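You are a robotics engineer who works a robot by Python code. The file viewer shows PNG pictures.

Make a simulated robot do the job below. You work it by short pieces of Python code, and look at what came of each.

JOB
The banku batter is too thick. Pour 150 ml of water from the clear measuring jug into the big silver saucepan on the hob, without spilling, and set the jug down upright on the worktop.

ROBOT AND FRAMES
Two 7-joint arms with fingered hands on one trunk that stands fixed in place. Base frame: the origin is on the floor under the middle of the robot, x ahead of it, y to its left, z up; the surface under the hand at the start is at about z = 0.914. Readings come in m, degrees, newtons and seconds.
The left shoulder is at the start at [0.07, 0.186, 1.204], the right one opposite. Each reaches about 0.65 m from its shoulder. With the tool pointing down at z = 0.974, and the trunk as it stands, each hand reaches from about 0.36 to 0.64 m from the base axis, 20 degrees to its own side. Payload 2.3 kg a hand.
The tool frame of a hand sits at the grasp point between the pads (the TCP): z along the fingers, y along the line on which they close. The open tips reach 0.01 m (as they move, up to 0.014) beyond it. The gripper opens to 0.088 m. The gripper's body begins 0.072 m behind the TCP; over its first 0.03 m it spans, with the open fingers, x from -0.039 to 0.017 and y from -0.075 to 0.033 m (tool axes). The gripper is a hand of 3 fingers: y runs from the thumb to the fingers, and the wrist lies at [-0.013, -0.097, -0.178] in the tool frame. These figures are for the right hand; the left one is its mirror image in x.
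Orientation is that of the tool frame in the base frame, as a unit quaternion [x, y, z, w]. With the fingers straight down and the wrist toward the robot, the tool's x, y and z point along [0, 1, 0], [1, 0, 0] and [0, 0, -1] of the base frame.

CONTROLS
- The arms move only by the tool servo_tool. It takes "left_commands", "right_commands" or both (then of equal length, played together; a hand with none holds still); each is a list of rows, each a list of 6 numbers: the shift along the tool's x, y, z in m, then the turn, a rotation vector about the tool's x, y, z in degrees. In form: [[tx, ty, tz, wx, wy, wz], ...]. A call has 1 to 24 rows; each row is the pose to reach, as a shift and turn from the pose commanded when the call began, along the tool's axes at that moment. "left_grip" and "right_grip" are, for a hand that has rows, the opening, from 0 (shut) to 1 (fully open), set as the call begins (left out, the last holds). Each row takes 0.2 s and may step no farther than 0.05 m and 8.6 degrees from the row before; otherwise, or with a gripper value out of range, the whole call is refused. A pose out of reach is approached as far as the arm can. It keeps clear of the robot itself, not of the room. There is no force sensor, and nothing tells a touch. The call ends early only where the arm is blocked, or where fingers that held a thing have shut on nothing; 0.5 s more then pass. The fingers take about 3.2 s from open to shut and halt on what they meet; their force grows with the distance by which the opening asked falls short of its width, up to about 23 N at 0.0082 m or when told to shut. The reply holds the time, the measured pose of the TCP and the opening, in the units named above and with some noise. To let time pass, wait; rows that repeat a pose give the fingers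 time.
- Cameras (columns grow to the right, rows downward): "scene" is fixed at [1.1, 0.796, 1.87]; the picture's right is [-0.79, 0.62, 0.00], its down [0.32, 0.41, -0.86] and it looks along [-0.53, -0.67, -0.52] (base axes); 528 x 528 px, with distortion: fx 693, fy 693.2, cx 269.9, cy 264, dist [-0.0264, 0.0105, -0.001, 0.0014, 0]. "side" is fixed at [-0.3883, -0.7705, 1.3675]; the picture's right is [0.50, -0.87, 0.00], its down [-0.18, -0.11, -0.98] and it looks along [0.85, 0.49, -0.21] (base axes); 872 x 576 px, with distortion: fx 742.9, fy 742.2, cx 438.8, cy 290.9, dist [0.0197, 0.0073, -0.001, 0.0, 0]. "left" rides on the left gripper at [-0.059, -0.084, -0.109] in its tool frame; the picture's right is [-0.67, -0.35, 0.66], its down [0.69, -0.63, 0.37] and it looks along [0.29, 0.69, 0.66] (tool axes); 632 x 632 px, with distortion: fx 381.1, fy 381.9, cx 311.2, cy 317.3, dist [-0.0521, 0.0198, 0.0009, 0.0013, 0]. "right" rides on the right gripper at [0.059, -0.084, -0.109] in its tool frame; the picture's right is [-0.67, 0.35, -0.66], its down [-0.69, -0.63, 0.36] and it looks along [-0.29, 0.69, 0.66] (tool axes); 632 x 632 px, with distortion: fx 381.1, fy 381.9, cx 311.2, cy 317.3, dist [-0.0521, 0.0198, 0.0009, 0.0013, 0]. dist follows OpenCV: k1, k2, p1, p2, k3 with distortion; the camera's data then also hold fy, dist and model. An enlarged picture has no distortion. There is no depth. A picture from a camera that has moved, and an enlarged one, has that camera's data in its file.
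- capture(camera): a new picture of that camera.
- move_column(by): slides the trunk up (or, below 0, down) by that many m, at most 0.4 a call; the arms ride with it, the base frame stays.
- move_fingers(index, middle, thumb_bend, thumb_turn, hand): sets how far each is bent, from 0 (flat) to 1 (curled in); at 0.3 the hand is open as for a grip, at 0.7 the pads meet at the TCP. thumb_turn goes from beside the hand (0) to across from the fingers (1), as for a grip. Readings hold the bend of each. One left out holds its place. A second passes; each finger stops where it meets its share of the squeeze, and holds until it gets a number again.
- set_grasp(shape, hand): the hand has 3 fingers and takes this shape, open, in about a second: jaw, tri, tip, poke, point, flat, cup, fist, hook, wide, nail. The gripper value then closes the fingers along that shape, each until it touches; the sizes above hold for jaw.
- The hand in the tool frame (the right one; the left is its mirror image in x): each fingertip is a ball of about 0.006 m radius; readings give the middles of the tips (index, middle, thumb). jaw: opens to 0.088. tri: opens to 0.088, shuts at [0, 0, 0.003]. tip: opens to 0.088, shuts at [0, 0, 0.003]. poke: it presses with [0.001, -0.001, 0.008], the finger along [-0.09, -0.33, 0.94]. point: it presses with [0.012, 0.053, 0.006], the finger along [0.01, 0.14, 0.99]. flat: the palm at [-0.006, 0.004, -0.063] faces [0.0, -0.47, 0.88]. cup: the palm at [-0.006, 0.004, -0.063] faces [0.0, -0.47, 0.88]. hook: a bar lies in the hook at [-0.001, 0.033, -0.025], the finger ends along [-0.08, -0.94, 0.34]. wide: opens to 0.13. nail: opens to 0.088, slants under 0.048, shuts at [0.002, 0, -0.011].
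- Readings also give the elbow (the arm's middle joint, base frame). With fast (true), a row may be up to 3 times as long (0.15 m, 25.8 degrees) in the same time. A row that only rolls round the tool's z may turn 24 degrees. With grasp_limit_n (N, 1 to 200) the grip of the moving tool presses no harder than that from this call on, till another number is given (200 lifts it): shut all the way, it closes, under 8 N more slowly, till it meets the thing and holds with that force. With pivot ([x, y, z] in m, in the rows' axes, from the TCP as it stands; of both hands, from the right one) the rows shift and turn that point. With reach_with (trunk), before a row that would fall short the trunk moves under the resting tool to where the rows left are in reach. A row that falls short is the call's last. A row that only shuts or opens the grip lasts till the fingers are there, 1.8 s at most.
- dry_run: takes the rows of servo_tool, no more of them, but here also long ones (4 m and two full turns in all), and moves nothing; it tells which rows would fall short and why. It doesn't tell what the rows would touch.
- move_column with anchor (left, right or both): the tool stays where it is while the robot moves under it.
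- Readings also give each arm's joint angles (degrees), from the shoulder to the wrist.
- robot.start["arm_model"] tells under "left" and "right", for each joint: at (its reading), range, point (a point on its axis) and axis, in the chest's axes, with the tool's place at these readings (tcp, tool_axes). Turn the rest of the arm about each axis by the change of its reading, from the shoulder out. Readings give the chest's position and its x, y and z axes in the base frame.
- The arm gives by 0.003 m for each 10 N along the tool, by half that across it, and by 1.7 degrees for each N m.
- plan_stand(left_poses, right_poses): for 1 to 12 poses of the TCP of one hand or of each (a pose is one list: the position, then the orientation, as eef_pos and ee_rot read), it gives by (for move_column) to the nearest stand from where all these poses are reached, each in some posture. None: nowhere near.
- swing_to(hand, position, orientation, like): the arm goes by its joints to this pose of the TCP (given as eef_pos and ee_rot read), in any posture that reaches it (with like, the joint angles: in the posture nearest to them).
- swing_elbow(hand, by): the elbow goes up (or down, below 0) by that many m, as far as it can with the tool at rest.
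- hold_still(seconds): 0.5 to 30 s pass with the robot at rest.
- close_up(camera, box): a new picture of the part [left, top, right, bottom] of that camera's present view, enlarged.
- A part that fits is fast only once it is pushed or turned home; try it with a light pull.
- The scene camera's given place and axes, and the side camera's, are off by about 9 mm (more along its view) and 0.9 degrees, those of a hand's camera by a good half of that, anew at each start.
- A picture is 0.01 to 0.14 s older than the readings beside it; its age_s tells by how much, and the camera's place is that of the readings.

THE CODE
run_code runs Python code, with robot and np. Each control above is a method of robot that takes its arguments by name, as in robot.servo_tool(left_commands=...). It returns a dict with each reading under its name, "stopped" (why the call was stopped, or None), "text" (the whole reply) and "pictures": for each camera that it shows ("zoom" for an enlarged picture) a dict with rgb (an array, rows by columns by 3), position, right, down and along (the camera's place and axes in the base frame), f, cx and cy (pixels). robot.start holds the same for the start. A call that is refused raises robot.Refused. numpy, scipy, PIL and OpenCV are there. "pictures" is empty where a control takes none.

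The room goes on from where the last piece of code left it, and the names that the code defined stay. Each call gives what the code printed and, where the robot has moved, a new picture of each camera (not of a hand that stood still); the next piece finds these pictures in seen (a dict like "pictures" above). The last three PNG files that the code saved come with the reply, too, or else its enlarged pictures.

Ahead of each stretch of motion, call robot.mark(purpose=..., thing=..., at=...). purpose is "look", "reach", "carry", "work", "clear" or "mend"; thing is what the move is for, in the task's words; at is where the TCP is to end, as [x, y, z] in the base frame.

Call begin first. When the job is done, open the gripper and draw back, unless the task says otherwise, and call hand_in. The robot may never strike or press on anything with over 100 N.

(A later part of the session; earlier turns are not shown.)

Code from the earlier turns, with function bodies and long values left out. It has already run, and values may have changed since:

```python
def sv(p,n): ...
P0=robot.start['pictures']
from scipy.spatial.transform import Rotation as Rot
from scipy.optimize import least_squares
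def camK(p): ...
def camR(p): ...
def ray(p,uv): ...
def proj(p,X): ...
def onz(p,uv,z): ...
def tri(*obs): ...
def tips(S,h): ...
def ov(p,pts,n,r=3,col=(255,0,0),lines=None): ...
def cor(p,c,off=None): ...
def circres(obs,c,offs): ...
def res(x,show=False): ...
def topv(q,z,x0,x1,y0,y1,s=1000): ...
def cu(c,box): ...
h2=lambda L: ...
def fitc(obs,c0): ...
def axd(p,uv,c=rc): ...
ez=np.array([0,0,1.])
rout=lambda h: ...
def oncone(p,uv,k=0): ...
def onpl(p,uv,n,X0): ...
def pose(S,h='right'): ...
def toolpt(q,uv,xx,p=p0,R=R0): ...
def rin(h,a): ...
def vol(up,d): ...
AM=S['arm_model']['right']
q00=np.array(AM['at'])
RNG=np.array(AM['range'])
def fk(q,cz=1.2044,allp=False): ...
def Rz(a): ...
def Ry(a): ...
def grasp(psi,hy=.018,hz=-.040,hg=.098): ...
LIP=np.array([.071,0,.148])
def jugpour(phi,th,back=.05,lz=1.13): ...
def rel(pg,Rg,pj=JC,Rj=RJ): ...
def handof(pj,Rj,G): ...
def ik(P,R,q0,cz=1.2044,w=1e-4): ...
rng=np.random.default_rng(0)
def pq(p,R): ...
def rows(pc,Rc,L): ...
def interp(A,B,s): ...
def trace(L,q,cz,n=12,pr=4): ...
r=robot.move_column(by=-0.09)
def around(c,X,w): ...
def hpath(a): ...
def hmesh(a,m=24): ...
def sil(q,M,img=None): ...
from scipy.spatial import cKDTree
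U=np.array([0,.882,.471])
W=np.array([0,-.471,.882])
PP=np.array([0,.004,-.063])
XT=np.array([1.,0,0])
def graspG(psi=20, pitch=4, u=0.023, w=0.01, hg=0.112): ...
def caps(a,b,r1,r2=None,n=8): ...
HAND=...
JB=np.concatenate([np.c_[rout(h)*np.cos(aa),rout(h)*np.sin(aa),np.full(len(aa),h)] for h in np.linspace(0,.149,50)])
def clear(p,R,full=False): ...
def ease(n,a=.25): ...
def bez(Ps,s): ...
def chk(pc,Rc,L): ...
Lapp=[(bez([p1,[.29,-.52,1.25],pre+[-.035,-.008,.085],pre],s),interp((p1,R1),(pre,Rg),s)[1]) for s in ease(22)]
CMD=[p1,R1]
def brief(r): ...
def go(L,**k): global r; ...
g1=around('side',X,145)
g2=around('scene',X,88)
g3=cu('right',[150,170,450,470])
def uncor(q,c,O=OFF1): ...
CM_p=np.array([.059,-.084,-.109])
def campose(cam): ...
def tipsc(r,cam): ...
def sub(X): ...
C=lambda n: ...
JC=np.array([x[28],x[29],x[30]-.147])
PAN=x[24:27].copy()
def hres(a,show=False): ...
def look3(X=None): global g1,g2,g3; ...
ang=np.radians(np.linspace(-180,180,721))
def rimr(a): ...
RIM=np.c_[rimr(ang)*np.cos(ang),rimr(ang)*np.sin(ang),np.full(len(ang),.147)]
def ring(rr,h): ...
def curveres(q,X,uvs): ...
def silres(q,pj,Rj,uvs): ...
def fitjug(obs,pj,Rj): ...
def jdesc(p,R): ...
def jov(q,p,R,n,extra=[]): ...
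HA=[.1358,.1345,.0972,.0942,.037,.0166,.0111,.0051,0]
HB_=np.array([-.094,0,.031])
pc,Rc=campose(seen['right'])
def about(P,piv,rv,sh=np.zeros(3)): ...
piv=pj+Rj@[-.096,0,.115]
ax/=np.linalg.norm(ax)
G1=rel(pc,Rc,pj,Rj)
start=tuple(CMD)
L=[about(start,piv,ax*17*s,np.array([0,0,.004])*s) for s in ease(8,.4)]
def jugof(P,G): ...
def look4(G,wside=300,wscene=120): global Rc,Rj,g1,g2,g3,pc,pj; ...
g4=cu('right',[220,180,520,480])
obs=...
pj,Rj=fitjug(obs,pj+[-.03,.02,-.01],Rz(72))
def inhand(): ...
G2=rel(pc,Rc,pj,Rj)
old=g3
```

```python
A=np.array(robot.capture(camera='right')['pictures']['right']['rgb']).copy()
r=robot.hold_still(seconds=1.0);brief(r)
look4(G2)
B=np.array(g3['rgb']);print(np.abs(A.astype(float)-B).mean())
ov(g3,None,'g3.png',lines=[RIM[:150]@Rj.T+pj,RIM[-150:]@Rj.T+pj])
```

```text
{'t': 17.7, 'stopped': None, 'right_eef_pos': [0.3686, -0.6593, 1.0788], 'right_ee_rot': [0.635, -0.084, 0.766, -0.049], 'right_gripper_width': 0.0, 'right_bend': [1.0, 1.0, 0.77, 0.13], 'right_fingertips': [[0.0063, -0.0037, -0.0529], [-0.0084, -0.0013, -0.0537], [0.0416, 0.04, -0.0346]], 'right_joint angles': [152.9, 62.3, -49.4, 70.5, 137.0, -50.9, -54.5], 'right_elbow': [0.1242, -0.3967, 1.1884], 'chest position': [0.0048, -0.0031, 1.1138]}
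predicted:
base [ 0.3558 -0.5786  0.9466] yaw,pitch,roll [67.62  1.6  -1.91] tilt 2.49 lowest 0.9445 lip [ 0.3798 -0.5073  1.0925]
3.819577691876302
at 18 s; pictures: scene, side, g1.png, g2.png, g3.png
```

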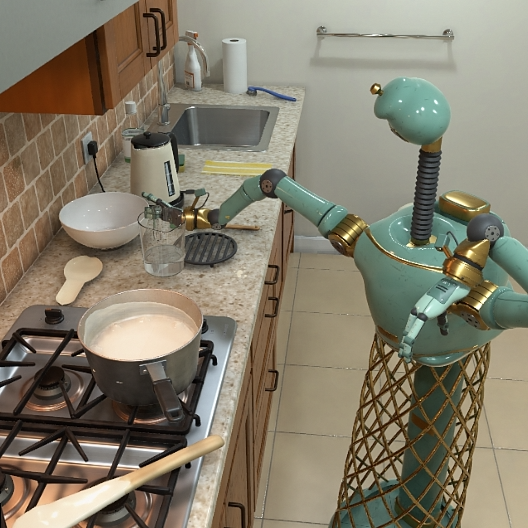

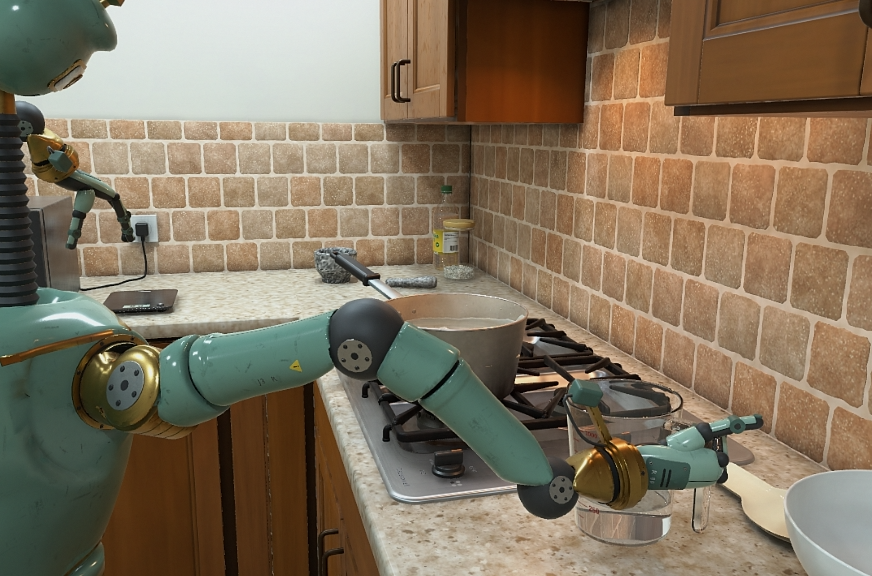

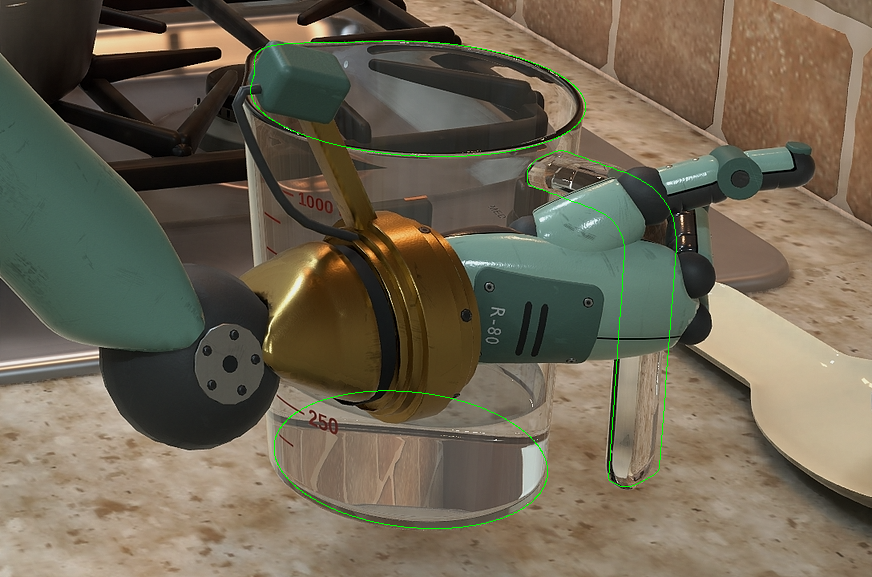

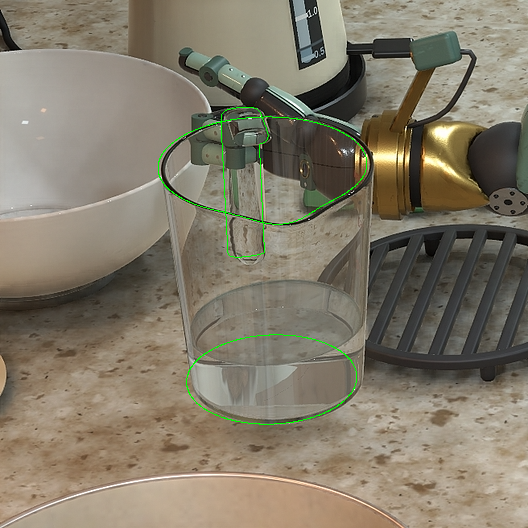

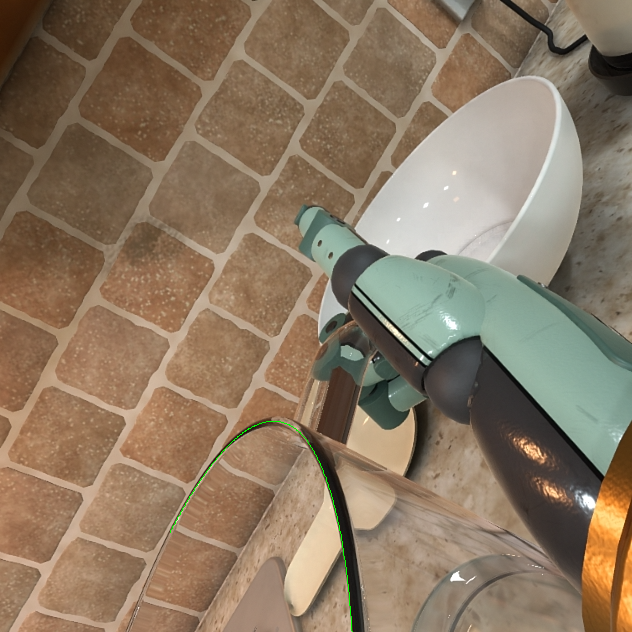

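```python
pjs,Rjs=about((pj,Rj),pj+Rj@[-.096,0,.115],np.array([0,0,1.]));G2=rel(pc,Rc,pjs,Rjs)
EDGE=np.array([.049,0,.001]);PHI=90.
def pourpose(th,gap,back=.108,phi=None):
    phi=PHI if phi is None else phi
    R=Rz(phi)@Ry(th);E=PAN-back*Rz(phi)[:,0]+[0,0,gap];return E-R@EDGE,R
PANT=cKDTree(np.concatenate([np.c_[PAN[0]+r_*np.cos(ang),PAN[1]+r_*np.sin(ang),np.full(len(ang),z)] for r_,z in zip(np.linspace(.122,.105,12),np.linspace(PAN[2]+.001,.965,12))]))
HALL=np.concatenate(list(HAND.values()))
def pclear(P,G):
    p,R=jugof(P,G);X=JB@R.T+p
    return round(PANT.query(X)[0].min()*1000),round((PANT.query(HALL[:,:3]@P[1].T+P[0])[0]-HALL[:,3]).min()*1000),round(float(X[:,2].min()),3),round(np.degrees(np.arccos(R[2,2])))
CMD[:]=pc,Rc
pe,Re=pourpose(42,.032,.125);cm=np.array([0,0,.06])
c0,c1_=pjs+Rjs@cm,pe+Re@cm
y0,t0,r0_=Rot.from_matrix(Rjs).as_euler('ZYX',degrees=True)
Lc=[]
for s in ease(24,.35):
    c=bez([c0,c0+[.02,.02,.12],c1_+[-.07,-.09,.02],c1_],s);k=np.clip((s-.25)/.75,0,1);k=k*k*(2-k)
    R=Rot.from_euler('ZYX',[y0+(PHI-y0)*s,t0+(42-t0)*k,r0_*(1-s)],degrees=True).as_matrix();Lc.append(handof(c-R@cm,R,G2))
print(chk(pc,Rc,Lc),[pclear(P,G2) for P in Lc])
Lp=[handof(*pourpose(t,.013),G2) for t in(56,66,78)]
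print([pclear(P,G2) for P in Lp],Lp[1][0])
trace([(pc,Rc)]+Lc[5::6]+Lp,np.array(r['right_joint angles']),1.114,n=4)
d=robot.dry_run(right_commands=rows(pc,Rc,Lc[1::2]+Lp));print(d['text'])
```

```text
(np.float64(0.03744796737753656), np.float64(4.767740568431453)) [(257, 361, 0.946, 2), (256, 360, 0.95, 2), (255, 358, 0.957, 2), (252, 354, 0.966, 2), (247, 349, 0.978, 2), (241, 342, 0.992, 2), (230, 332, 1.008, 2), (217, 319, 1.026, 2), (199, 303, 1.045, 2), (179, 285, 1.061, 4), (158, 267, 1.075, 6), (138, 248, 1.087, 9), (118, 230, 1.097, 13), (99, 213, 1.106, 17), (82, 197, 1.113, 21), (67, 183, 1.117, 26), (55, 172, 1.12, 30), (46, 164, 1.122, 34), (40, 158, 1.122, 36), (36, 153, 1.122, 38), (33, 150, 1.121, 40), (31, 147, 1.12, 41), (30, 146, 1.119, 42), (30, 145, 1.119, 42)]
[(17, 115, 1.1, 56), (17, 104, 1.1, 66), (17, 87, 1.1, 78)] [ 0.6603 -0.2622  1.2652]
[156.  55. -50.  70. 133. -45. -49.] 0.0 [ 0.1308 -0.3855  1.2127]
-
[151.  35. -37.  67. 136. -30. -48.] 0.0 [ 0.1722 -0.331   1.2611]
-
[130.  17. -31.  40. 141. -17. -53.] 0.0 [ 0.247  -0.2647  1.2381]
-
[116.  15. -32.  15. 115.  -9. -25.] 0.002 [ 0.2728 -0.2599  1.1935]
-
[ 128.    7.  -20.   46.  164.  -23. -101.] 0.043 [ 0.2601 -0.2242  1.2374]
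-
[ 124.   28.   37.   52.  164.  -26. -170.] 0.052 [ 0.2518 -0.2826  1.2169]
-
[ 127.   23.   27.   57.  164.  -33. -172.] 0.042 [ 0.2535 -0.2656  1.2276]
-
right hand would fall short: row 13, 14, 15 (row 13: joint 5 at its end (1 is at the shoulder); short by 0.025 m and 5.0 degrees; another posture of the arm reaches the last pose; with reach_with the robot looks for a place from which the rows are in reach)
right fingertips at the last pose, as now bent (base frame): [[0.61, -0.234, 1.263], [0.611, -0.249, 1.259], [0.638, -0.218, 1.312]]
at 18 s; pictures: scene, side
```

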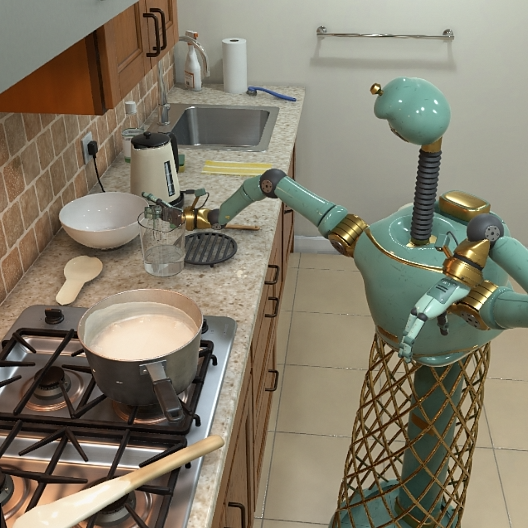

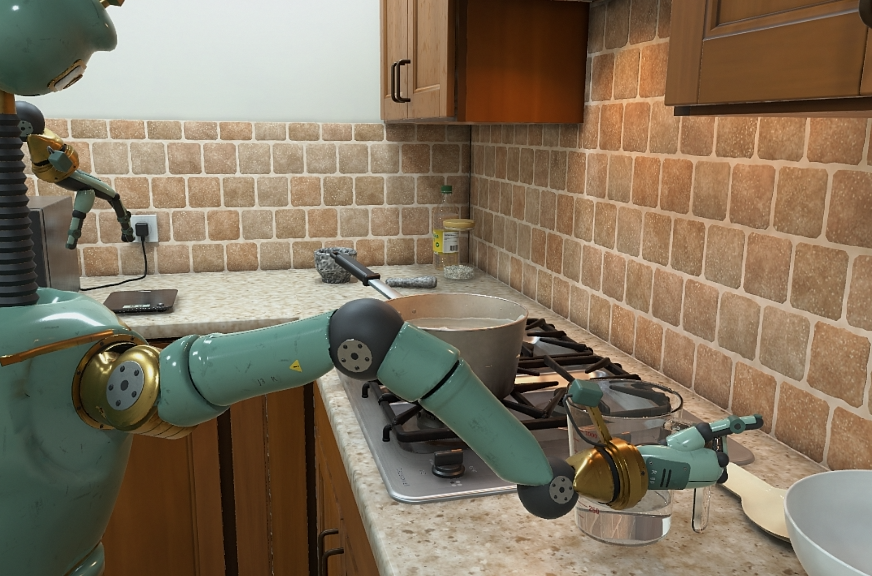

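```python
def carry(phi,dz=0,th=42):
    pe,Re=pourpose(th,.032,.125,phi);c0,c1_=pjs+Rjs@cm+[0,0,dz],pe+Re@cm;Lc=[]
    for s in ease(24,.35):
        c=bez([c0,c0+[.02+dz*.3,.02+dz*.4,.12-dz*.6],c1_+[-.05,-.10,.02],c1_],s);k=np.clip((s-.25)/.75,0,1);k=k*k*(2-k)
        R=Rot.from_euler('ZYX',[y0+(phi-y0)*s,t0+(th-t0)*k,r0_*(1-s)],degrees=True).as_matrix();Lc.append(handof(c-R@cm,R,G2))
    return Lc
for phi,dz in((70,0),(55,0),(40,0),(80,.1),(65,.1),(50,.1)):
    Lc=carry(phi,dz);Lp=[handof(*pourpose(t,.013,phi=phi),G2) for t in(50,56,61,66,72,78)]
    q=np.array(r['right_joint angles']);print(phi,dz)
    for i,P in enumerate(Lc+Lp):
        q,e=ik(*P,q,1.114+dz)
        if i in(23,25,27,29): print(np.round(q),round(e,3),fk(q,1.114+dz,True)[2][5])
    if dz==0: print(robot.dry_run(right_commands=rows(pc,Rc,Lc[1::2]+Lp))['text'].split('\n')[0])
```

```text
70 0
[116. -17. -82.  63. 164. -11. -28.] 0.0 [ 0.4323 -0.2751  1.2565]
[  98.  -23. -108.   63.  145.  -12.    2.] 0.0 [ 0.4492 -0.2286  1.2307]
[  91.  -23. -120.   61.  137.  -12.   11.] 0.0 [ 0.4567 -0.2081  1.2212]
[  85.  -23. -129.   59.  133.  -11.   13.] 0.0 [ 0.4647 -0.1861  1.205 ]
every row is in reach
55 0
[131. -23. -55.  72.  95.  18.  20.] 0.0 [ 0.424  -0.2265  1.2564]
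[127. -23. -47.  63.  96.  29.   2.] 0.0 [ 0.4524 -0.186   1.2307]
[124. -23. -45.  56.  96.  32. -10.] 0.0 [ 0.4649 -0.1681  1.2212]
[119. -22. -44.  48.  96.  34. -23.] 0.0 [ 0.4783 -0.1489  1.205 ]
right hand would fall short: row 9 (row 9: the arm would meet the robot's body; short by 0.021 m and 3.0 degrees; another posture of the arm reaches the last pose; with reach_with the robot looks for a place from which the rows are in reach)
40 0
[  84.  -22. -146.   70.   72.  -45.   98.] 0.0 [ 0.4286 -0.1776  1.2564]
[  85.  -20. -147.   52.   60.  -48.  105.] 0.0 [ 0.4665 -0.1457  1.2307]
[  89.  -18. -147.   39.   54.  -50.  105.] 0.0 [ 0.4831 -0.1318  1.2212]
[  97.  -12. -147.   12.   46.  -56.  110.] 0.021 [ 0.4975 -0.1194  1.2044]
right hand would fall short: row 5, 6, 7, 8, 9, 10, 11, 12, 13, 14, 18 (row 5: joint 5 at its end (1 is at the shoulder); short by 0.031 m and 3.0 degrees; the last pose is in reach with the trunk moved by 0.05 m; with reach_with the robot looks for a place from which the rows are in reach)
80 0.1
[ 109.   46.   60.   63.  164.  -41. -172.] 0.089 [ 0.4462 -0.317   1.241 ]
[ 113.   37.   45.   66.  164.  -50. -172.] 0.098 [ 0.4545 -0.2727  1.2168]
[ 115.   31.   36.   66.  164.  -53. -172.] 0.116 [ 0.4583 -0.2566  1.208 ]
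[ 115.   23.   25.   64.  164.  -55. -172.] 0.143 [ 0.4627 -0.2409  1.1942]
65 0.1
[  65.  -10. -147.   79.  135.  -27.   65.] 0.0 [ 0.4281 -0.2592  1.2564]
[  63.  -16. -147.   73.  115.  -18.   69.] 0.0 [ 0.4491 -0.2143  1.2307]
[  64.  -18. -147.   69.  102.  -15.   72.] 0.0 [ 0.4582 -0.1946  1.2212]
[  63.  -20. -147.   63.   79.  -11.   84.] 0.0 [ 0.4681 -0.1734  1.205 ]
50 0.1
[ 108.   46.   55.   84.  164.  -88. -172.] 0.4 [ 0.4209 -0.2546  1.19  ]
[ 105.   34.   47.   71.  164.  -84. -172.] 0.476 [ 0.4479 -0.2363  1.1635]
[ 106.   29.   39.   66.  164.  -79. -172.] 0.534 [ 0.4571 -0.2381  1.1573]
[ 106.   23.   29.   59.  164.  -71. -172.] 0.592 [ 0.4667 -0.2419  1.1526]
at 18 s; pictures: scene, side
```

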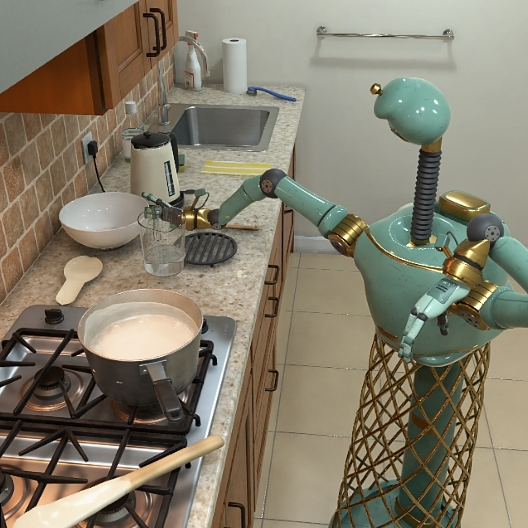

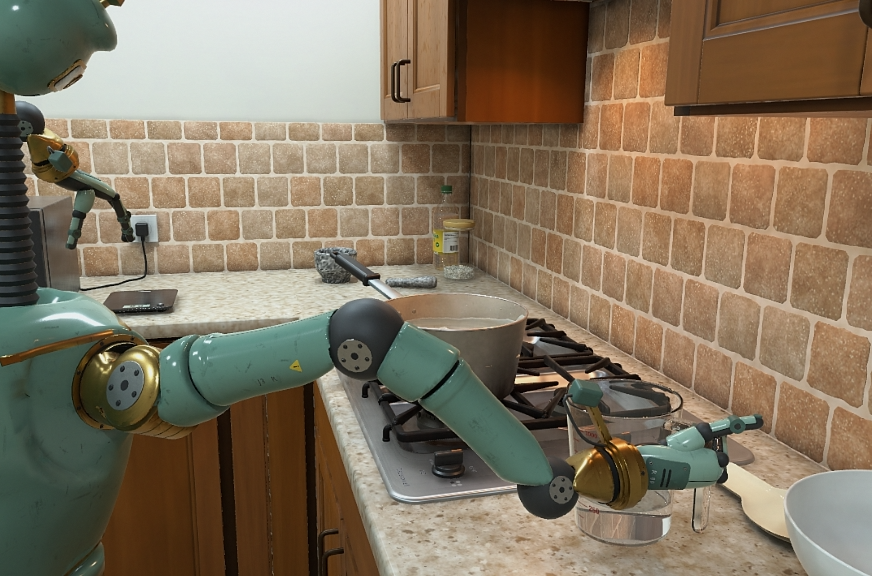

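```python
def jac(q,cz):
    p,R=fk(q,cz);J=np.zeros((6,7))
    for i in range(7):
        d=np.zeros(7);d[i]=.01;p2_,R2_=fk(q+d,cz);J[:,i]=np.r_[(p2_-p)*5,Rot.from_matrix(R2_@R.T).as_rotvec()]/.01
    return J
def newt(P,q,cz,n=6):
    for _ in range(n):
        p,R=fk(q,cz);e=np.r_[(P[0]-p)*5,Rot.from_matrix(P[1]@R.T).as_rotvec()]
        if np.linalg.norm(e)<1e-4: break
        dq=np.linalg.pinv(jac(q,cz))@e;q=q+dq*min(1,25/np.abs(dq).max())
    return q,np.linalg.norm(e)
def selfm(P,q,cz,n=7,st=20):
    q,e=newt(P,q,cz,40);out=[q]
    for sg in(1,-1):
        qq=q.copy();prev=None;L=[]
        for k in range(n*2):
            v=np.linalg.svd(jac(qq,cz))[2][-1]
            v*= np.sign(v[2])*sg if prev is None else np.sign(v@prev);prev=v
            qq,e=newt(P,qq+v*st/2,cz)
            if k%2: L.append(qq)
        out=out+L if sg==1 else L[::-1]+out
    return out
qn=np.array(r['right_joint angles'])
print('now')
for q in selfm((pc,Rc),qn,1.114): print(np.round(q),fk(q,1.114,True)[2][3])
for phi,cz in((55,1.114),(70,1.114),(85,1.114),(70,1.214),(90,1.214)):
    print(phi,cz)
    for q in selfm(handof(*pourpose(62,.013,phi=phi),G2),np.array([130.,5,-20,55,160,-25,-100]),cz,n=6,st=28): print(np.round(q),fk(q,cz,True)[2][3])
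```

```text
now
[ 68.  36. -87.  68. 200. -64.  17.] [ 0.2292 -0.3401  1.0499]
[ 80.  37. -80.  68. 191. -66.   7.] [ 0.2355 -0.343   1.08  ]
[ 91.  39. -72.  68. 181. -67.  -4.] [ 0.2331 -0.3489  1.11  ]
[102.  43. -65.  68. 171. -67. -15.] [ 0.2224 -0.3575  1.1375]
[114.  47. -59.  68. 161. -64. -25.] [ 0.2042 -0.3678  1.1601]
[125.  52. -53.  68. 152. -60. -35.] [ 0.1802 -0.3791  1.1756]
[138.  58. -49.  68. 144. -55. -45.] [ 0.1528 -0.3901  1.1828]
[151.  64. -47.  68. 136. -49. -54.] [ 0.1251 -0.3998  1.1814]
[166.  69. -48.  68. 129. -43. -62.] [ 0.1007 -0.4071  1.173 ]
[182.  74. -52.  68. 124. -37. -69.] [ 0.0824 -0.4117  1.1614]
[198.  76. -60.  68. 121. -32. -74.] [ 0.07   -0.4142  1.1499]
[214.  78. -70.  68. 118. -29. -78.] [ 0.0616 -0.4154  1.1396]
[230.  79. -80.  68. 116. -26. -82.] [ 0.0555 -0.416   1.1303]
[246.  79. -91.  68. 115. -23. -85.] [ 0.0508 -0.4161  1.1212]
[ 262.   79. -102.   68.  114.  -20.  -89.] [ 0.0469 -0.4159  1.1116]
55 1.114
[  90.  -26. -124.   59.  417.  -20. -269.] [ 0.2841 -0.1051  1.129 ]
[  95.  -28. -112.   59.  396.  -16. -256.] [ 0.2798 -0.0982  1.1434]
[ 100.  -29. -103.   59.  374.  -14. -242.] [ 0.2764 -0.0948  1.1551]
[ 104.  -30.  -94.   59.  353.  -14. -226.] [ 0.2732 -0.0933  1.1659]
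[ 108.  -30.  -85.   59.  332.  -15. -211.] [ 0.2699 -0.0933  1.1774]
[ 113.  -29.  -74.   59.  311.  -18. -198.] [ 0.266  -0.0956  1.1914]
[ 119.  -27.  -60.   59.  291.  -24. -188.] [ 0.261  -0.1024  1.2094]
[ 126.  -22.  -43.   59.  273.  -32. -185.] [ 0.2557 -0.117   1.2296]
[ 131.  -14.  -24.   59.  257.  -42. -186.] [ 0.2515 -0.1405  1.2468]
[ 134.   -5.   -5.   59.  243.  -52. -191.] [ 0.2498 -0.1707  1.256 ]
[ 133.    5.   14.   59.  229.  -61. -198.] [ 0.2513 -0.2027  1.2541]
[ 129.   14.   33.   59.  215.  -68. -207.] [ 0.2558 -0.2314  1.2416]
[ 123.   21.   52.   59.  201.  -73. -216.] [ 0.2623 -0.2527  1.2212]
70 1.114
[  97.  -24. -109.   62.  147.  -10.   -4.] [ 0.2851 -0.1134  1.1471]
[ 100.  -25. -101.   62.  163.   -8.  -26.] [ 0.2821 -0.1106  1.1581]
[104. -25. -95.  62. 179.  -8. -47.] [ 0.2796 -0.1094  1.1671]
[107. -26. -89.  62. 196.  -8. -69.] [ 0.277  -0.1091  1.1761]
[110. -25. -81.  62. 211. -10. -91.] [ 0.2738 -0.11    1.1869]
[ 116.  -24.  -70.   62.  224.  -13. -112.] [ 0.2691 -0.1137  1.202 ]
[ 123.  -21.  -55.   62.  230.  -19. -132.] [ 0.2623 -0.124   1.2226]
[ 130.  -14.  -36.   62.  229.  -27. -148.] [ 0.2546 -0.1445  1.2439]
[ 134.   -5.  -17.   62.  225.  -35. -163.] [ 0.2481 -0.1743  1.2585]
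[ 136.    6.    2.   62.  217.  -42. -177.] [ 0.2445 -0.2092  1.2617]
[ 134.   16.   21.   62.  208.  -49. -191.] [ 0.2447 -0.2428  1.2523]
[ 128.   25.   41.   62.  199.  -53. -203.] [ 0.2483 -0.2698  1.2328]
[ 120.   31.   61.   62.  190.  -56. -216.] [ 0.2544 -0.2873  1.2075]
85 1.114
[  86.   -8. -139.   56.  173.  -26.    6.] [ 0.2992 -0.1702  1.1149]
[  92.  -13. -121.   56.  176.  -25.  -14.] [ 0.2964 -0.1538  1.1348]
[ 100.  -16. -104.   56.  179.  -25.  -34.] [ 0.2915 -0.1445  1.1576]
[108. -17. -86.  56. 182. -25. -54.] [ 0.285  -0.1425  1.1814]
[116. -15. -68.  56. 184. -25. -74.] [ 0.2774 -0.1478  1.2046]
[123. -11. -51.  56. 187. -26. -94.] [ 0.2691 -0.1606  1.2254]
[ 128.   -5.  -33.   56.  188.  -27. -114.] [ 0.2609 -0.1804  1.2415]
[ 132.    3.  -16.   56.  189.  -29. -134.] [ 0.2537 -0.206   1.2506]
[ 133.   12.    2.   56.  188.  -30. -153.] [ 0.2486 -0.2343  1.2505]
[ 131.   21.   21.   56.  187.  -32. -172.] [ 0.2465 -0.2614  1.2409]
[ 126.   29.   40.   56.  185.  -33. -190.] [ 0.2475 -0.2834  1.2235]
[ 119.   34.   60.   56.  182.  -33. -206.] [ 0.2511 -0.2979  1.2016]
[ 110.   36.   82.   56.  180.  -33. -222.] [ 0.2568 -0.3047  1.1779]
70 1.214
[  74.  -25. -123.   71.  186.   -8.  -24.] [ 0.2806 -0.1081  1.1665]
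[  77.  -26. -117.   71.  202.   -9.  -46.] [ 0.2806 -0.1034  1.1758]
[  81.  -28. -109.   71.  218.  -11.  -67.] [ 0.2806 -0.0987  1.1886]
[ 88. -29. -97.  71. 229. -16. -87.] [ 0.2803 -0.0946  1.2088]
[  97.  -29.  -80.   71.  233.  -23. -105.] [ 0.2794 -0.0953  1.2374]
[ 108.  -26.  -60.   71.  232.  -31. -119.] [ 0.2776 -0.1056  1.2691]
[ 117.  -19.  -41.   71.  227.  -40. -132.] [ 0.2751 -0.1272  1.2984]
[ 123.   -9.  -22.   71.  219.  -49. -145.] [ 0.272  -0.1596  1.3199]
[ 126.    3.   -4.   71.  210.  -56. -158.] [ 0.2687 -0.199   1.3285]
[ 125.   14.   14.   71.  200.  -62. -172.] [ 0.2659 -0.2387  1.3222]
[ 120.   25.   33.   71.  190.  -65. -185.] [ 0.264  -0.2721  1.3029]
[ 112.   33.   52.   71.  180.  -66. -198.] [ 0.2631 -0.2954  1.2755]
[ 101.   37.   73.   71.  171.  -65. -209.] [ 0.2631 -0.3078  1.2448]
90 1.214
[  68.   -6. -143.   62.  206.  -24.  -13.] [ 0.2889 -0.1779  1.1446]
[  74.  -12. -126.   62.  208.  -28.  -33.] [ 0.2927 -0.1574  1.1654]
[  83.  -16. -108.   62.  207.  -33.  -50.] [ 0.2947 -0.1439  1.1931]
[ 93. -18. -88.  62. 204. -38. -66.] [ 0.2947 -0.1399  1.2241]
[103. -16. -68.  62. 199. -41. -82.] [ 0.2923 -0.1465  1.2553]
[111. -10. -48.  62. 193. -44. -97.] [ 0.2878 -0.1638  1.2831]
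[ 118.   -2.  -29.   62.  186.  -46. -113.] [ 0.2815 -0.1907  1.3036]
[ 121.    8.  -10.   62.  178.  -47. -129.] [ 0.2742 -0.2239  1.3126]
[ 121.   19.    9.   62.  171.  -46. -145.] [ 0.2671 -0.2579  1.3085]
[ 118.   29.   29.   62.  164.  -43. -160.] [ 0.2613 -0.287   1.2927]
[ 111.   36.   49.   62.  159.  -40. -175.] [ 0.2577 -0.3074  1.2696]
[ 101.   40.   70.   62.  155.  -36. -189.] [ 0.2561 -0.3186  1.2436]
[  91.   42.   92.   62.  153.  -32. -203.] [ 0.2562 -0.3218  1.2172]
at 18 s; pictures: none, as the robot has not moved
```

```python
def follow(L,q,cz,sub=3,start=None):
    A=[start if start is not None else fk(q,cz)]+list(L);out=[]
    for a,b in zip(A[:-1],A[1:]):
        for i in range(1,sub+1): q,e=newt(interp(a,b,i/sub),q,cz,3)
        out.append(q)
    return out
hist=[[169.9,-6.8,-79.5,63.7,49.4,-104.6,-58.3],[150.3,72.7,-44.9,60.3,129.7,-51.7,-69.4],[145.6,78.8,-29.2,59.4,126.4,-48.7,-79.0],[153.9,67.5,-46.0,67.3,134.2,-51.7,-74.5],[152.8,62.3,-49.4,70.5,137.0,-50.9,-54.5]]
q=np.array(hist[0])
for P in Lapp: q,e=ik(*P,q,1.114)
print(np.round(q),hist[1])
for a,b in zip(hist[1:-1],hist[2:]):
    print(np.round(follow([fk(np.array(b),1.114)],np.array(a),1.114,10)[-1],1),b)
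P=fk(qn,1.114);print(P[0]-pc,np.degrees(Rot.from_matrix(P[1]@Rc.T).as_rotvec()))
HAX=np.array([0,.605,.796])
def azel(v): v=v/np.linalg.norm(v);return np.round(np.degrees([np.arctan2(v[1],v[0]),np.arcsin(v[2])]))
print('hand axis',azel(Rc@HAX),'pour',azel(handof(*pourpose(62,.013,phi=70),G2)[1]@HAX))
for phi in(70,80):
    Lc=carry(phi)
    for q,P in list(zip(follow(Lc,qn,1.114,1),Lc))[3::2]: print(np.round(q),azel(P[1]@HAX),fk(q,1.114,True)[2][5])
```

```text
[170.  78. -49.  59. 120. -44. -76.] [150.3, 72.7, -44.9, 60.3, 129.7, -51.7, -69.4]
[145.6  78.8 -29.2  59.4 126.4 -48.7 -79. ] [145.6, 78.8, -29.2, 59.4, 126.4, -48.7, -79.0]
[153.7  67.4 -46.   67.3 134.3 -51.8 -74.4] [153.9, 67.5, -46.0, 67.3, 134.2, -51.7, -74.5]
[160.5  65.2 -49.6  70.5 133.5 -47.5 -59. ] [152.8, 62.3, -49.4, 70.5, 137.0, -50.9, -54.5]
[-0.0039  0.0034  0.005 ] [-0.2233 -0.4954 -0.1057]
hand axis [-40.   1.] pour [-30.  16.]
[154.  59. -50.  71. 137. -48. -53.] [-40.   1.] [ 0.205  -0.546   1.0737]
[156.  54. -51.  74. 139. -45. -53.] [-40.   1.] [ 0.2149 -0.5375  1.1   ]
[158.  46. -50.  77. 143. -41. -54.] [-40.   1.] [ 0.2343 -0.5206  1.1344]
[157.  37. -47.  80. 150. -36. -57.] [-40.   1.] [ 0.2645 -0.4924  1.1723]
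[152.  26. -45.  81. 159. -33. -61.] [-39.   3.] [ 0.3002 -0.4557  1.206 ]
[146.  14. -45.  78. 169. -29. -65.] [-39.   5.] [ 0.3383 -0.4126  1.233 ]
[140.   2. -49.  74. 179. -23. -69.] [-38.   8.] [ 0.3755 -0.3655  1.2513]
[133.  -6. -54.  69. 186. -18. -72.] [-36.  10.] [ 0.4036 -0.3253  1.2586]
[128. -11. -60.  65. 192. -14. -74.] [-35.  11.] [ 0.4208 -0.297   1.259 ]
[125. -14. -64.  64. 195. -12. -75.] [-35.  12.] [ 0.4296 -0.2805  1.2574]
[124. -15. -65.  63. 196. -11. -75.] [-35.  12.] [ 0.4323 -0.2751  1.2565]
[154.  60. -49.  70. 136. -48. -52.] [-39.   1.] [ 0.205  -0.5477  1.0737]
[156.  55. -50.  72. 136. -45. -51.] [-39.   1.] [ 0.2154 -0.5414  1.1   ]
[157.  48. -48.  74. 137. -40. -50.] [-37.   1.] [ 0.2365 -0.5279  1.1344]
[155.  40. -44.  74. 141. -35. -51.] [-36.   1.] [ 0.2696 -0.504   1.1723]
[151.  31. -41.  72. 148. -30. -55.] [-34.   3.] [ 0.3085 -0.4716  1.206 ]
[145.  21. -40.  68. 155. -27. -58.] [-32.   5.] [ 0.3494 -0.4327  1.233 ]
[138.  12. -42.  61. 162. -22. -62.] [-30.   8.] [ 0.3885 -0.3896  1.2513]
[133.   5. -45.  56. 168. -19. -65.] [-28.  10.] [ 0.417  -0.3523  1.2586]
[129.   1. -49.  52. 173. -17. -67.] [-26.  11.] [ 0.4339 -0.326   1.259 ]
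[126.  -2. -52.  50. 176. -16. -69.] [-25.  12.] [ 0.4422 -0.3106  1.2574]
[126.  -3. -53.  50. 177. -15. -69.] [-25.  12.] [ 0.4447 -0.3055  1.2565]
at 18 s; pictures: none, as the robot has not moved
```

```python
print('cupboard corner',tri((cor(P0['side'],'side'),(672,113)),(cor(P0['scene'],'scene'),(105,113))))
def carry(phi,up=.06,out=.03,th=42,k0=.5,yb=8):
    pe,Re=pourpose(th,.032,.125,phi);c0,c1_=pjs+Rjs@cm,pe+Re@cm;Lc=[]
    for s in ease(24,.3):
        c=bez([c0,c0+[.03,.02,.13],np.array([.50+out,-.42,c1_[2]+up]),c1_],s);k=np.clip((s-k0)/(1-k0),0,1);k=k*k*(2-k)
        R=Rot.from_euler('ZYX',[bez([y0,y0+yb,y0+yb,phi],s),t0+(th-t0)*k,r0_*(1-s)],degrees=True).as_matrix();Lc.append(handof(c-R@cm,R,G2))
    return Lc
qn2=newt((pc,Rc),qn,1.114)[0]
for a in((52,.06,.03),(52,.09,.05),(52,.09,.08),(52,.06,.08)):
    Lc=carry(*a);Lp=[handof(*pourpose(t,.013,phi=a[0]),G2) for t in(50,56,61,66,72,78)];print(a,chk(pc,Rc,Lc))
    Q=follow(Lc+Lp,qn2,1.114,3)
    for i in(7,10,12,14,16,18,20,23,25,29): print(np.round(Q[i]),(Lc+Lp)[i][0],pclear((Lc+Lp)[i],G2))
```

```text
cupboard corner (array([ 0.4692, -0.5733,  1.3883]), [0.0003, 0.0003])
(52, 0.06, 0.03) (np.float64(0.030893303913501015), np.float64(6.65478142378942))
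[158.  46. -48.  73. 134. -38. -46.] [ 0.4192 -0.6212  1.174 ] (210, 313, 1.042, 2)
[156.  33. -44.  76. 143. -30. -47.] [ 0.4626 -0.5769  1.2282] (155, 269, 1.097, 2)
[153.  22. -43.  77. 155. -25. -49.] [ 0.4905 -0.5411  1.2571] (116, 239, 1.124, 3)
[146.   7. -49.  78. 168. -21. -51.] [ 0.5172 -0.4951  1.2842] (86, 211, 1.137, 10)
[136. -10. -60.  78. 181. -15. -54.] [ 0.5413 -0.4417  1.3028] (64, 185, 1.139, 22)
[125. -22. -74.  76. 189.  -5. -55.] [ 0.5579 -0.3961  1.3066] (48, 166, 1.133, 32)
[116. -28. -84.  74. 191.   4. -54.] [ 0.5659 -0.3676  1.3018] (37, 153, 1.125, 39)
[112. -30. -90.  72. 191.   9. -52.] [ 0.5689 -0.3529  1.2966] (30, 145, 1.119, 42)
[103. -30. -98.  61. 186.  17. -52.] [ 0.6057 -0.3058  1.274 ] (17, 115, 1.1, 56)
[  98.  -27. -102.   44.  178.   24.  -61.] [ 0.6438 -0.2569  1.2481] (17, 87, 1.1, 78)
(52, 0.09, 0.05) (np.float64(0.03060013256827592), np.float64(6.65478142378942))
[157.  46. -48.  72. 134. -37. -46.] [ 0.4223 -0.6212  1.1785] (209, 312, 1.046, 2)
[156.  33. -42.  72. 142. -27. -45.] [ 0.4691 -0.5769  1.238 ] (152, 269, 1.106, 2)
[152.  22. -42.  72. 152. -21. -46.] [ 0.4988 -0.5411  1.2695] (116, 241, 1.136, 3)
[145.   7. -49.  72. 165. -17. -47.] [ 0.5261 -0.4951  1.2975] (91, 216, 1.15, 10)
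[135.  -9. -61.  72. 176. -11. -48.] [ 0.5491 -0.4417  1.3144] (71, 192, 1.15, 22)
[125. -20. -75.  72. 182.  -2. -48.] [ 0.5629 -0.3961  1.314 ] (54, 172, 1.14, 32)
[117. -27. -83.  72. 183.   5. -47.] [ 0.568  -0.3676  1.3049] (39, 156, 1.128, 39)
[113. -30. -88.  72. 183.   9. -46.] [ 0.5689 -0.3529  1.2966] (30, 145, 1.119, 42)
[104. -31. -95.  61. 178.  17. -47.] [ 0.6057 -0.3058  1.274 ] (17, 115, 1.1, 56)
[100. -27. -97.  44. 170.  25. -56.] [ 0.6438 -0.2569  1.2481] (17, 87, 1.1, 78)
(52, 0.09, 0.08) (np.float64(0.030670896652787844), np.float64(6.65478142378942))
[156.  46. -46.  71. 134. -36. -46.] [ 0.4268 -0.6212  1.1785] (206, 309, 1.046, 2)
[153.  34. -40.  69. 142. -25. -45.] [ 0.4789 -0.5769  1.238 ] (147, 263, 1.106, 2)
[149.  23. -41.  68. 153. -19. -45.] [ 0.5112 -0.5411  1.2695] (111, 235, 1.136, 3)
[142.   8. -49.  67. 166. -14. -46.] [ 0.5395 -0.4951  1.2975] (87, 210, 1.15, 10)
[132.  -7. -62.  67. 176.  -8. -46.] [ 0.5607 -0.4417  1.3144] (69, 188, 1.15, 22)
[123. -19. -75.  68. 181.  -0. -46.] [ 0.5704 -0.3961  1.314 ] (53, 170, 1.14, 32)
[117. -26. -83.  71. 181.   5. -45.] [ 0.5711 -0.3676  1.3049] (39, 155, 1.128, 39)
[113. -30. -87.  72. 180.   9. -44.] [ 0.5689 -0.3529  1.2966] (30, 145, 1.119, 42)
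[105. -31. -94.  61. 176.  17. -45.] [ 0.6057 -0.3058  1.274 ] (17, 115, 1.1, 56)
[100. -27. -96.  44. 168.  25. -55.] [ 0.6438 -0.2569  1.2481] (17, 87, 1.1, 78)
(52, 0.06, 0.08) (np.float64(0.03059303784460051), np.float64(6.65478142378942))
[156.  47. -46.  71. 135. -37. -47.] [ 0.4268 -0.6212  1.174 ] (206, 308, 1.042, 2)
[153.  34. -40.  71. 145. -27. -48.] [ 0.4789 -0.5769  1.2282] (146, 259, 1.097, 2)
[148.  23. -41.  70. 156. -21. -49.] [ 0.5112 -0.5411  1.2571] (106, 228, 1.124, 3)
[141.   8. -48.  69. 170. -17. -50.] [ 0.5395 -0.4951  1.2842] (78, 200, 1.137, 10)
[131.  -8. -62.  69. 182. -10. -52.] [ 0.5607 -0.4417  1.3028] (59, 178, 1.139, 22)
[122. -20. -76.  70. 188.  -2. -52.] [ 0.5704 -0.3961  1.3066] (46, 163, 1.133, 32)
[116. -27. -85.  71. 188.   5. -51.] [ 0.5711 -0.3676  1.3018] (36, 152, 1.125, 39)
[112. -30. -89.  72. 188.   9. -50.] [ 0.5689 -0.3529  1.2966] (30, 145, 1.119, 42)
[103. -31. -97.  61. 183.  17. -50.] [ 0.6057 -0.3058  1.274 ] (17, 115, 1.1, 56)
[  99.  -27. -100.   44.  175.   24.  -59.] [ 0.6438 -0.2569  1.2481] (17, 87, 1.1, 78)
at 18 s; pictures: none, as the robot has not moved
```

```python
AX=np.array(AM['axis']);AX/=np.linalg.norm(AX,axis=1)[:,None];PT=np.array(AM['point']);TA=Rot.from_matrix(np.array(AM['tool_axes']).T).as_matrix();TC=np.array(AM['tcp'])
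KX=[np.array([[0,-a[2],a[1]],[a[2],0,-a[0]],[-a[1],a[0],0]]) for a in AX];KX2=[k@k for k in KX]
CH=np.array([.0069,-.0038,1.109])
def fj(q):
    R=np.eye(3);t=np.zeros(3);ps=[];as_=[];d=np.radians(q-q00)
    for i in range(7):
        ps.append(R@PT[i]+t);as_.append(R@AX[i]);Ri=np.eye(3)+np.sin(d[i])*KX[i]+(1-np.cos(d[i]))*KX2[i];t=t+R@(PT[i]-Ri@PT[i]);R=R@Ri
    p=R@TC+t;as_=np.array(as_);return p+CH,R@TA,np.radians(np.r_[5*np.cross(as_,p-np.array(ps)).T,as_.T])
def fol(L,q,start,sub=2,soft=15):
    A=[start]+list(L);out=[]
    for a,b in zip(A[:-1],A[1:]):
        for i in range(1,sub+1):
            P=interp(a,b,i/sub)
            for _ in range(2):
                p,R,J=fj(q);E=P[1]@R.T;e=np.r_[(P[0]-p)*5,.5*np.array([E[2,1]-E[1,2],E[0,2]-E[2,0],E[1,0]-E[0,1]])]
                Ji=J.T@np.linalg.inv(J@J.T+1e-8*np.eye(6));z=.3*(np.clip(q,RNG[:,0]+soft,RNG[:,1]-soft)-q)
                q=q+Ji@e+z-Ji@(J@z)
        out.append(q)
    return np.array(out)
def carry(a,th=42,k0=.55):
    phi,dx1,dy1,dz1,x2,y2,z2,yb1,yb2=a
    pe,Re=pourpose(th,.032,.125,phi);c0,c1_=pjs+Rjs@cm,pe+Re@cm;Lc=[]
    for s in ease(24,.3):
        c=bez([c0,c0+[dx1,dy1,dz1],np.array([x2,y2,z2]),c1_],s);k=np.clip((s-k0)/(1-k0),0,1);k=k*k*(2-k)
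        R=Rot.from_euler('ZYX',[bez([y0,y0+yb1,y0+yb2,phi],s),t0+(th-t0)*k,r0_*(1-s)],degrees=True).as_matrix();Lc.append(handof(c-R@cm,R,G2))
    return Lc
import time;T=time.time();R_=[]
lo=np.array([45,0,-.04,.12,.45,-.58,1.2,-15,-25]);hi=np.array([72,.10,.04,.28,.60,-.40,1.32,15,10])
def score(a):
    Lc=carry(a);Lp=[handof(*pourpose(t,.013,phi=a[0]),G2) for t in(50,56,61,66,72)];Q=fol(Lc+Lp,qn,(pc,Rc),1)
    mg=np.minimum(Q-RNG[:,0],RNG[:,1]-Q);jump=np.abs(np.diff(Q[:24],axis=0)).max();top=max(P[0][2] for P in Lc)
    return min(mg[:,1:].min(),20)+.3*min(mg[24:,4].min(),60)+.3*min(np.abs(Q[24:,5]).min(),25)-max(jump-10,0)-300*max(top-1.32,0)-5*max(chk(pc,Rc,Lc)[1]-8,0),Q
while time.time()-T<12:
    a=rng.uniform(lo,hi);R_.append((score(a)[0],a))
R_.sort(key=lambda t:-t[0]);print(len(R_))
for s_,a in R_[:4]:
    Q=score(a)[1];Lc=carry(a);print(round(s_,1),a,chk(pc,Rc,Lc))
    for i in(5,8,11,14,17,20,23,25,28): print(np.round(Q[i]),Lc[min(i,23)][0])
```

```text
901
25.2 [48.3305  0.0866  0.0163  0.262   0.5736 -0.5571  1.2344  6.502  -2.538 ] (np.float64(0.03523243166277597), np.float64(6.99432149379118))
[156.  49. -48.  64. 130. -35. -40.] [ 0.4135 -0.6517  1.1752]
[149.  45. -38.  46. 109. -18. -14.] [ 0.4632 -0.6392  1.2473]
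[135.  36. -46.  31.  84. -13.  34.] [ 0.5063 -0.6139  1.284 ]
[138.  22. -41.  44.  69.   2.  43.] [ 0.5369 -0.5604  1.2988]
[143.   5. -32.  64.  68.  25.  29.] [ 0.5574 -0.4629  1.3054]
[143. -11. -30.  72.  81.  37.  13.] [ 0.5617 -0.38    1.2999]
[144. -14. -25.  73.  85.  43.   7.] [ 0.5604 -0.3498  1.2966]
[134. -15. -22.  61.  86.  49.  -9.] [ 0.5604 -0.3498  1.2966]
[126. -15. -19.  47.  84.  51. -29.] [ 0.5604 -0.3498  1.2966]
20.7 [60.9335  0.08    0.0115  0.1943  0.5275 -0.5713  1.2892 -4.2839  4.1611] (np.float64(0.03691781351944262), np.float64(6.612385498073296))
[156.  50. -49.  69. 139. -37. -49.] [ 0.4043 -0.655   1.1564]
[153.  45. -40.  55. 130. -20. -38.] [ 0.447  -0.6457  1.2288]
[149.  46. -15.  39. 108.  -0. -30.] [ 0.4893 -0.6229  1.2791]
[145.  43.   5.  38.  81.  13. -21.] [ 0.5282 -0.5714  1.3088]
[149.  26.  -5.  58.  48.  26.  14.] [ 0.5647 -0.4736  1.3193]
[148.  13.  -5.  69.  49.  41.  12.] [ 0.5847 -0.389   1.3053]
[147.   8.  -4.  71.  53.  45.  10.] [ 0.5901 -0.358   1.2966]
[139.  -0.  -4.  65.  54.  48.   0.] [ 0.5901 -0.358   1.2966]
[133.  -6.  -5.  58.  55.  47. -13.] [ 0.5901 -0.358   1.2966]
20.5 [65.3626  0.0121 -0.0211  0.2416  0.5892 -0.5105  1.2943  6.0654 -3.9795] (np.float64(0.03615118422666603), np.float64(6.587602454189143))
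[157.  50. -55.  65. 128. -39. -36.] [ 0.3901 -0.6613  1.172 ]
[153.  42. -49.  51. 113. -25. -12.] [ 0.4345 -0.6466  1.2508]
[140.  34. -51.  36.  90. -17.  29.] [ 0.4901 -0.6125  1.2987]
[130.  21. -63.  33.  79. -13.  57.] [ 0.5438 -0.5526  1.321 ]
[135.   7. -44.  48.  70.   7.  37.] [ 0.5866 -0.4581  1.3236]
[138.  -5. -38.  63.  57.  19.  39.] [ 0.6003 -0.3847  1.306 ]
[139.  -9. -37.  68.  56.  22.  39.] [ 0.6009 -0.3593  1.2966]
[132. -17. -38.  65.  63.  26.  27.] [ 0.6009 -0.3593  1.2966]
[127. -20. -38.  60.  64.  29.  11.] [ 0.6009 -0.3593  1.2966]
20.0 [ 67.0103   0.0719   0.0135   0.1544   0.5501  -0.5766   1.3129  11.7257
 -20.5075] (np.float64(0.037654299863562106), np.float64(6.56591796120241))
[154.  54. -47.  65. 131. -39. -44.] [ 0.4086 -0.6535  1.1448]
[150.  46. -40.  53. 126. -23. -33.] [ 0.4517 -0.6455  1.2161]
[145.  44. -20.  38. 106.  -0. -21.] [ 0.4926 -0.6255  1.2731]
[139.  35. -12.  32. 101.  13. -19.] [ 0.5323 -0.5765  1.311 ]
[137.  11. -39.  47.  83.  11.  17.] [ 0.5755 -0.4802  1.3247]
[137.  -5. -41.  62.  56.  17.  42.] [ 0.5992 -0.3928  1.3076]
[138.  -9. -37.  67.  51.  21.  44.] [ 0.6049 -0.3596  1.2966]
[131. -17. -41.  65.  58.  24.  33.] [ 0.6049 -0.3596  1.2966]
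[127. -20. -41.  61.  60.  27.  18.] [ 0.6049 -0.3596  1.2966]
at 18 s; pictures: none, as the robot has not moved
```

```python
aC=R_[1][1].copy();aC[0]=PHI=62.
Lc=carry(aC);Lp=[handof(*pourpose(t,.013),G2) for t in(56,66,80)]
print(np.round(score(aC)[1][6:]))
print([pclear(P,G2) for P in Lc])
print('camera/thumb top',[(np.round(P[0]+P[1]@CM_p,3)) for P in Lc[9:19:2]])
dr=lambda L:print(robot.dry_run(right_commands=rows(*CMD,L))['text'].split('\n')[0])
dr(Lc)
sub_=Lc[2:4:2]+Lc[4:19]+[Lc[20],Lc[23]]
dr(sub_+Lp)
dr(sub_+Lp[:2]+[handof(*pourpose(66,.013,phi=f),G2) for f in(45,62,80,90)])
```

```text
[[155.  47. -47.  66. 138. -32. -47.]
 [154.  46. -44.  61. 135. -26. -43.]
 [153.  45. -40.  55. 130. -19. -38.]
 [152.  45. -33.  49. 121. -13. -32.]
 [151.  48. -20.  43. 101.  -4. -23.]
 [149.  45. -19.  38.  97.  -2. -16.]
 [166.  69.  20.  69.  48.  28. -19.]
 [145.  51.  20.  37.  79.  15. -32.]
 [143.  47.  18.  37.  76.  17. -27.]
 [146.  42.  11.  43.  62.  18. -10.]
 [148.  37.   9.  51.  50.  24.  -0.]
 [149.  33.   8.  57.  44.  31.   3.]
 [149.  29.   8.  62.  42.  37.   3.]
 [148.  25.   8.  66.  42.  42.   3.]
 [147.  21.   9.  68.  42.  46.   3.]
 [147.  19.   9.  69.  43.  49.   2.]
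 [146.  17.   9.  70.  44.  50.   2.]
 [146.  17.   9.  70.  44.  51.   2.]
 [141.  11.  10.  68.  45.  54.  -1.]
 [139.   8.   9.  65.  45.  53.  -6.]
 [137.   6.   8.  63.  45.  53.  -9.]
 [135.   4.   8.  61.  46.  52. -13.]
 [133.   1.   7.  59.  46.  51. -17.]]
[(257, 360, 0.947, 2), (255, 357, 0.954, 2), (253, 352, 0.966, 2), (249, 346, 0.982, 2), (245, 340, 1.001, 2), (239, 333, 1.024, 2), (232, 326, 1.049, 2), (225, 320, 1.074, 2), (216, 315, 1.097, 2), (207, 310, 1.117, 2), (197, 305, 1.134, 2), (187, 298, 1.148, 2), (176, 289, 1.159, 2), (164, 277, 1.165, 3), (150, 263, 1.167, 7), (134, 245, 1.164, 13), (115, 225, 1.158, 19), (95, 204, 1.151, 26), (76, 186, 1.143, 31), (59, 171, 1.135, 35), (45, 159, 1.129, 38), (36, 151, 1.124, 40), (31, 147, 1.12, 42), (30, 145, 1.119, 42)]
camera/thumb top [array([ 0.348, -0.559,  1.304]), array([ 0.376, -0.543,  1.335]), array([ 0.403, -0.513,  1.355]), array([ 0.434, -0.452,  1.366]), array([ 0.465, -0.371,  1.359])]
every row is in reach
every row is in reach
every row is in reach
at 18 s; pictures: scene, side
```

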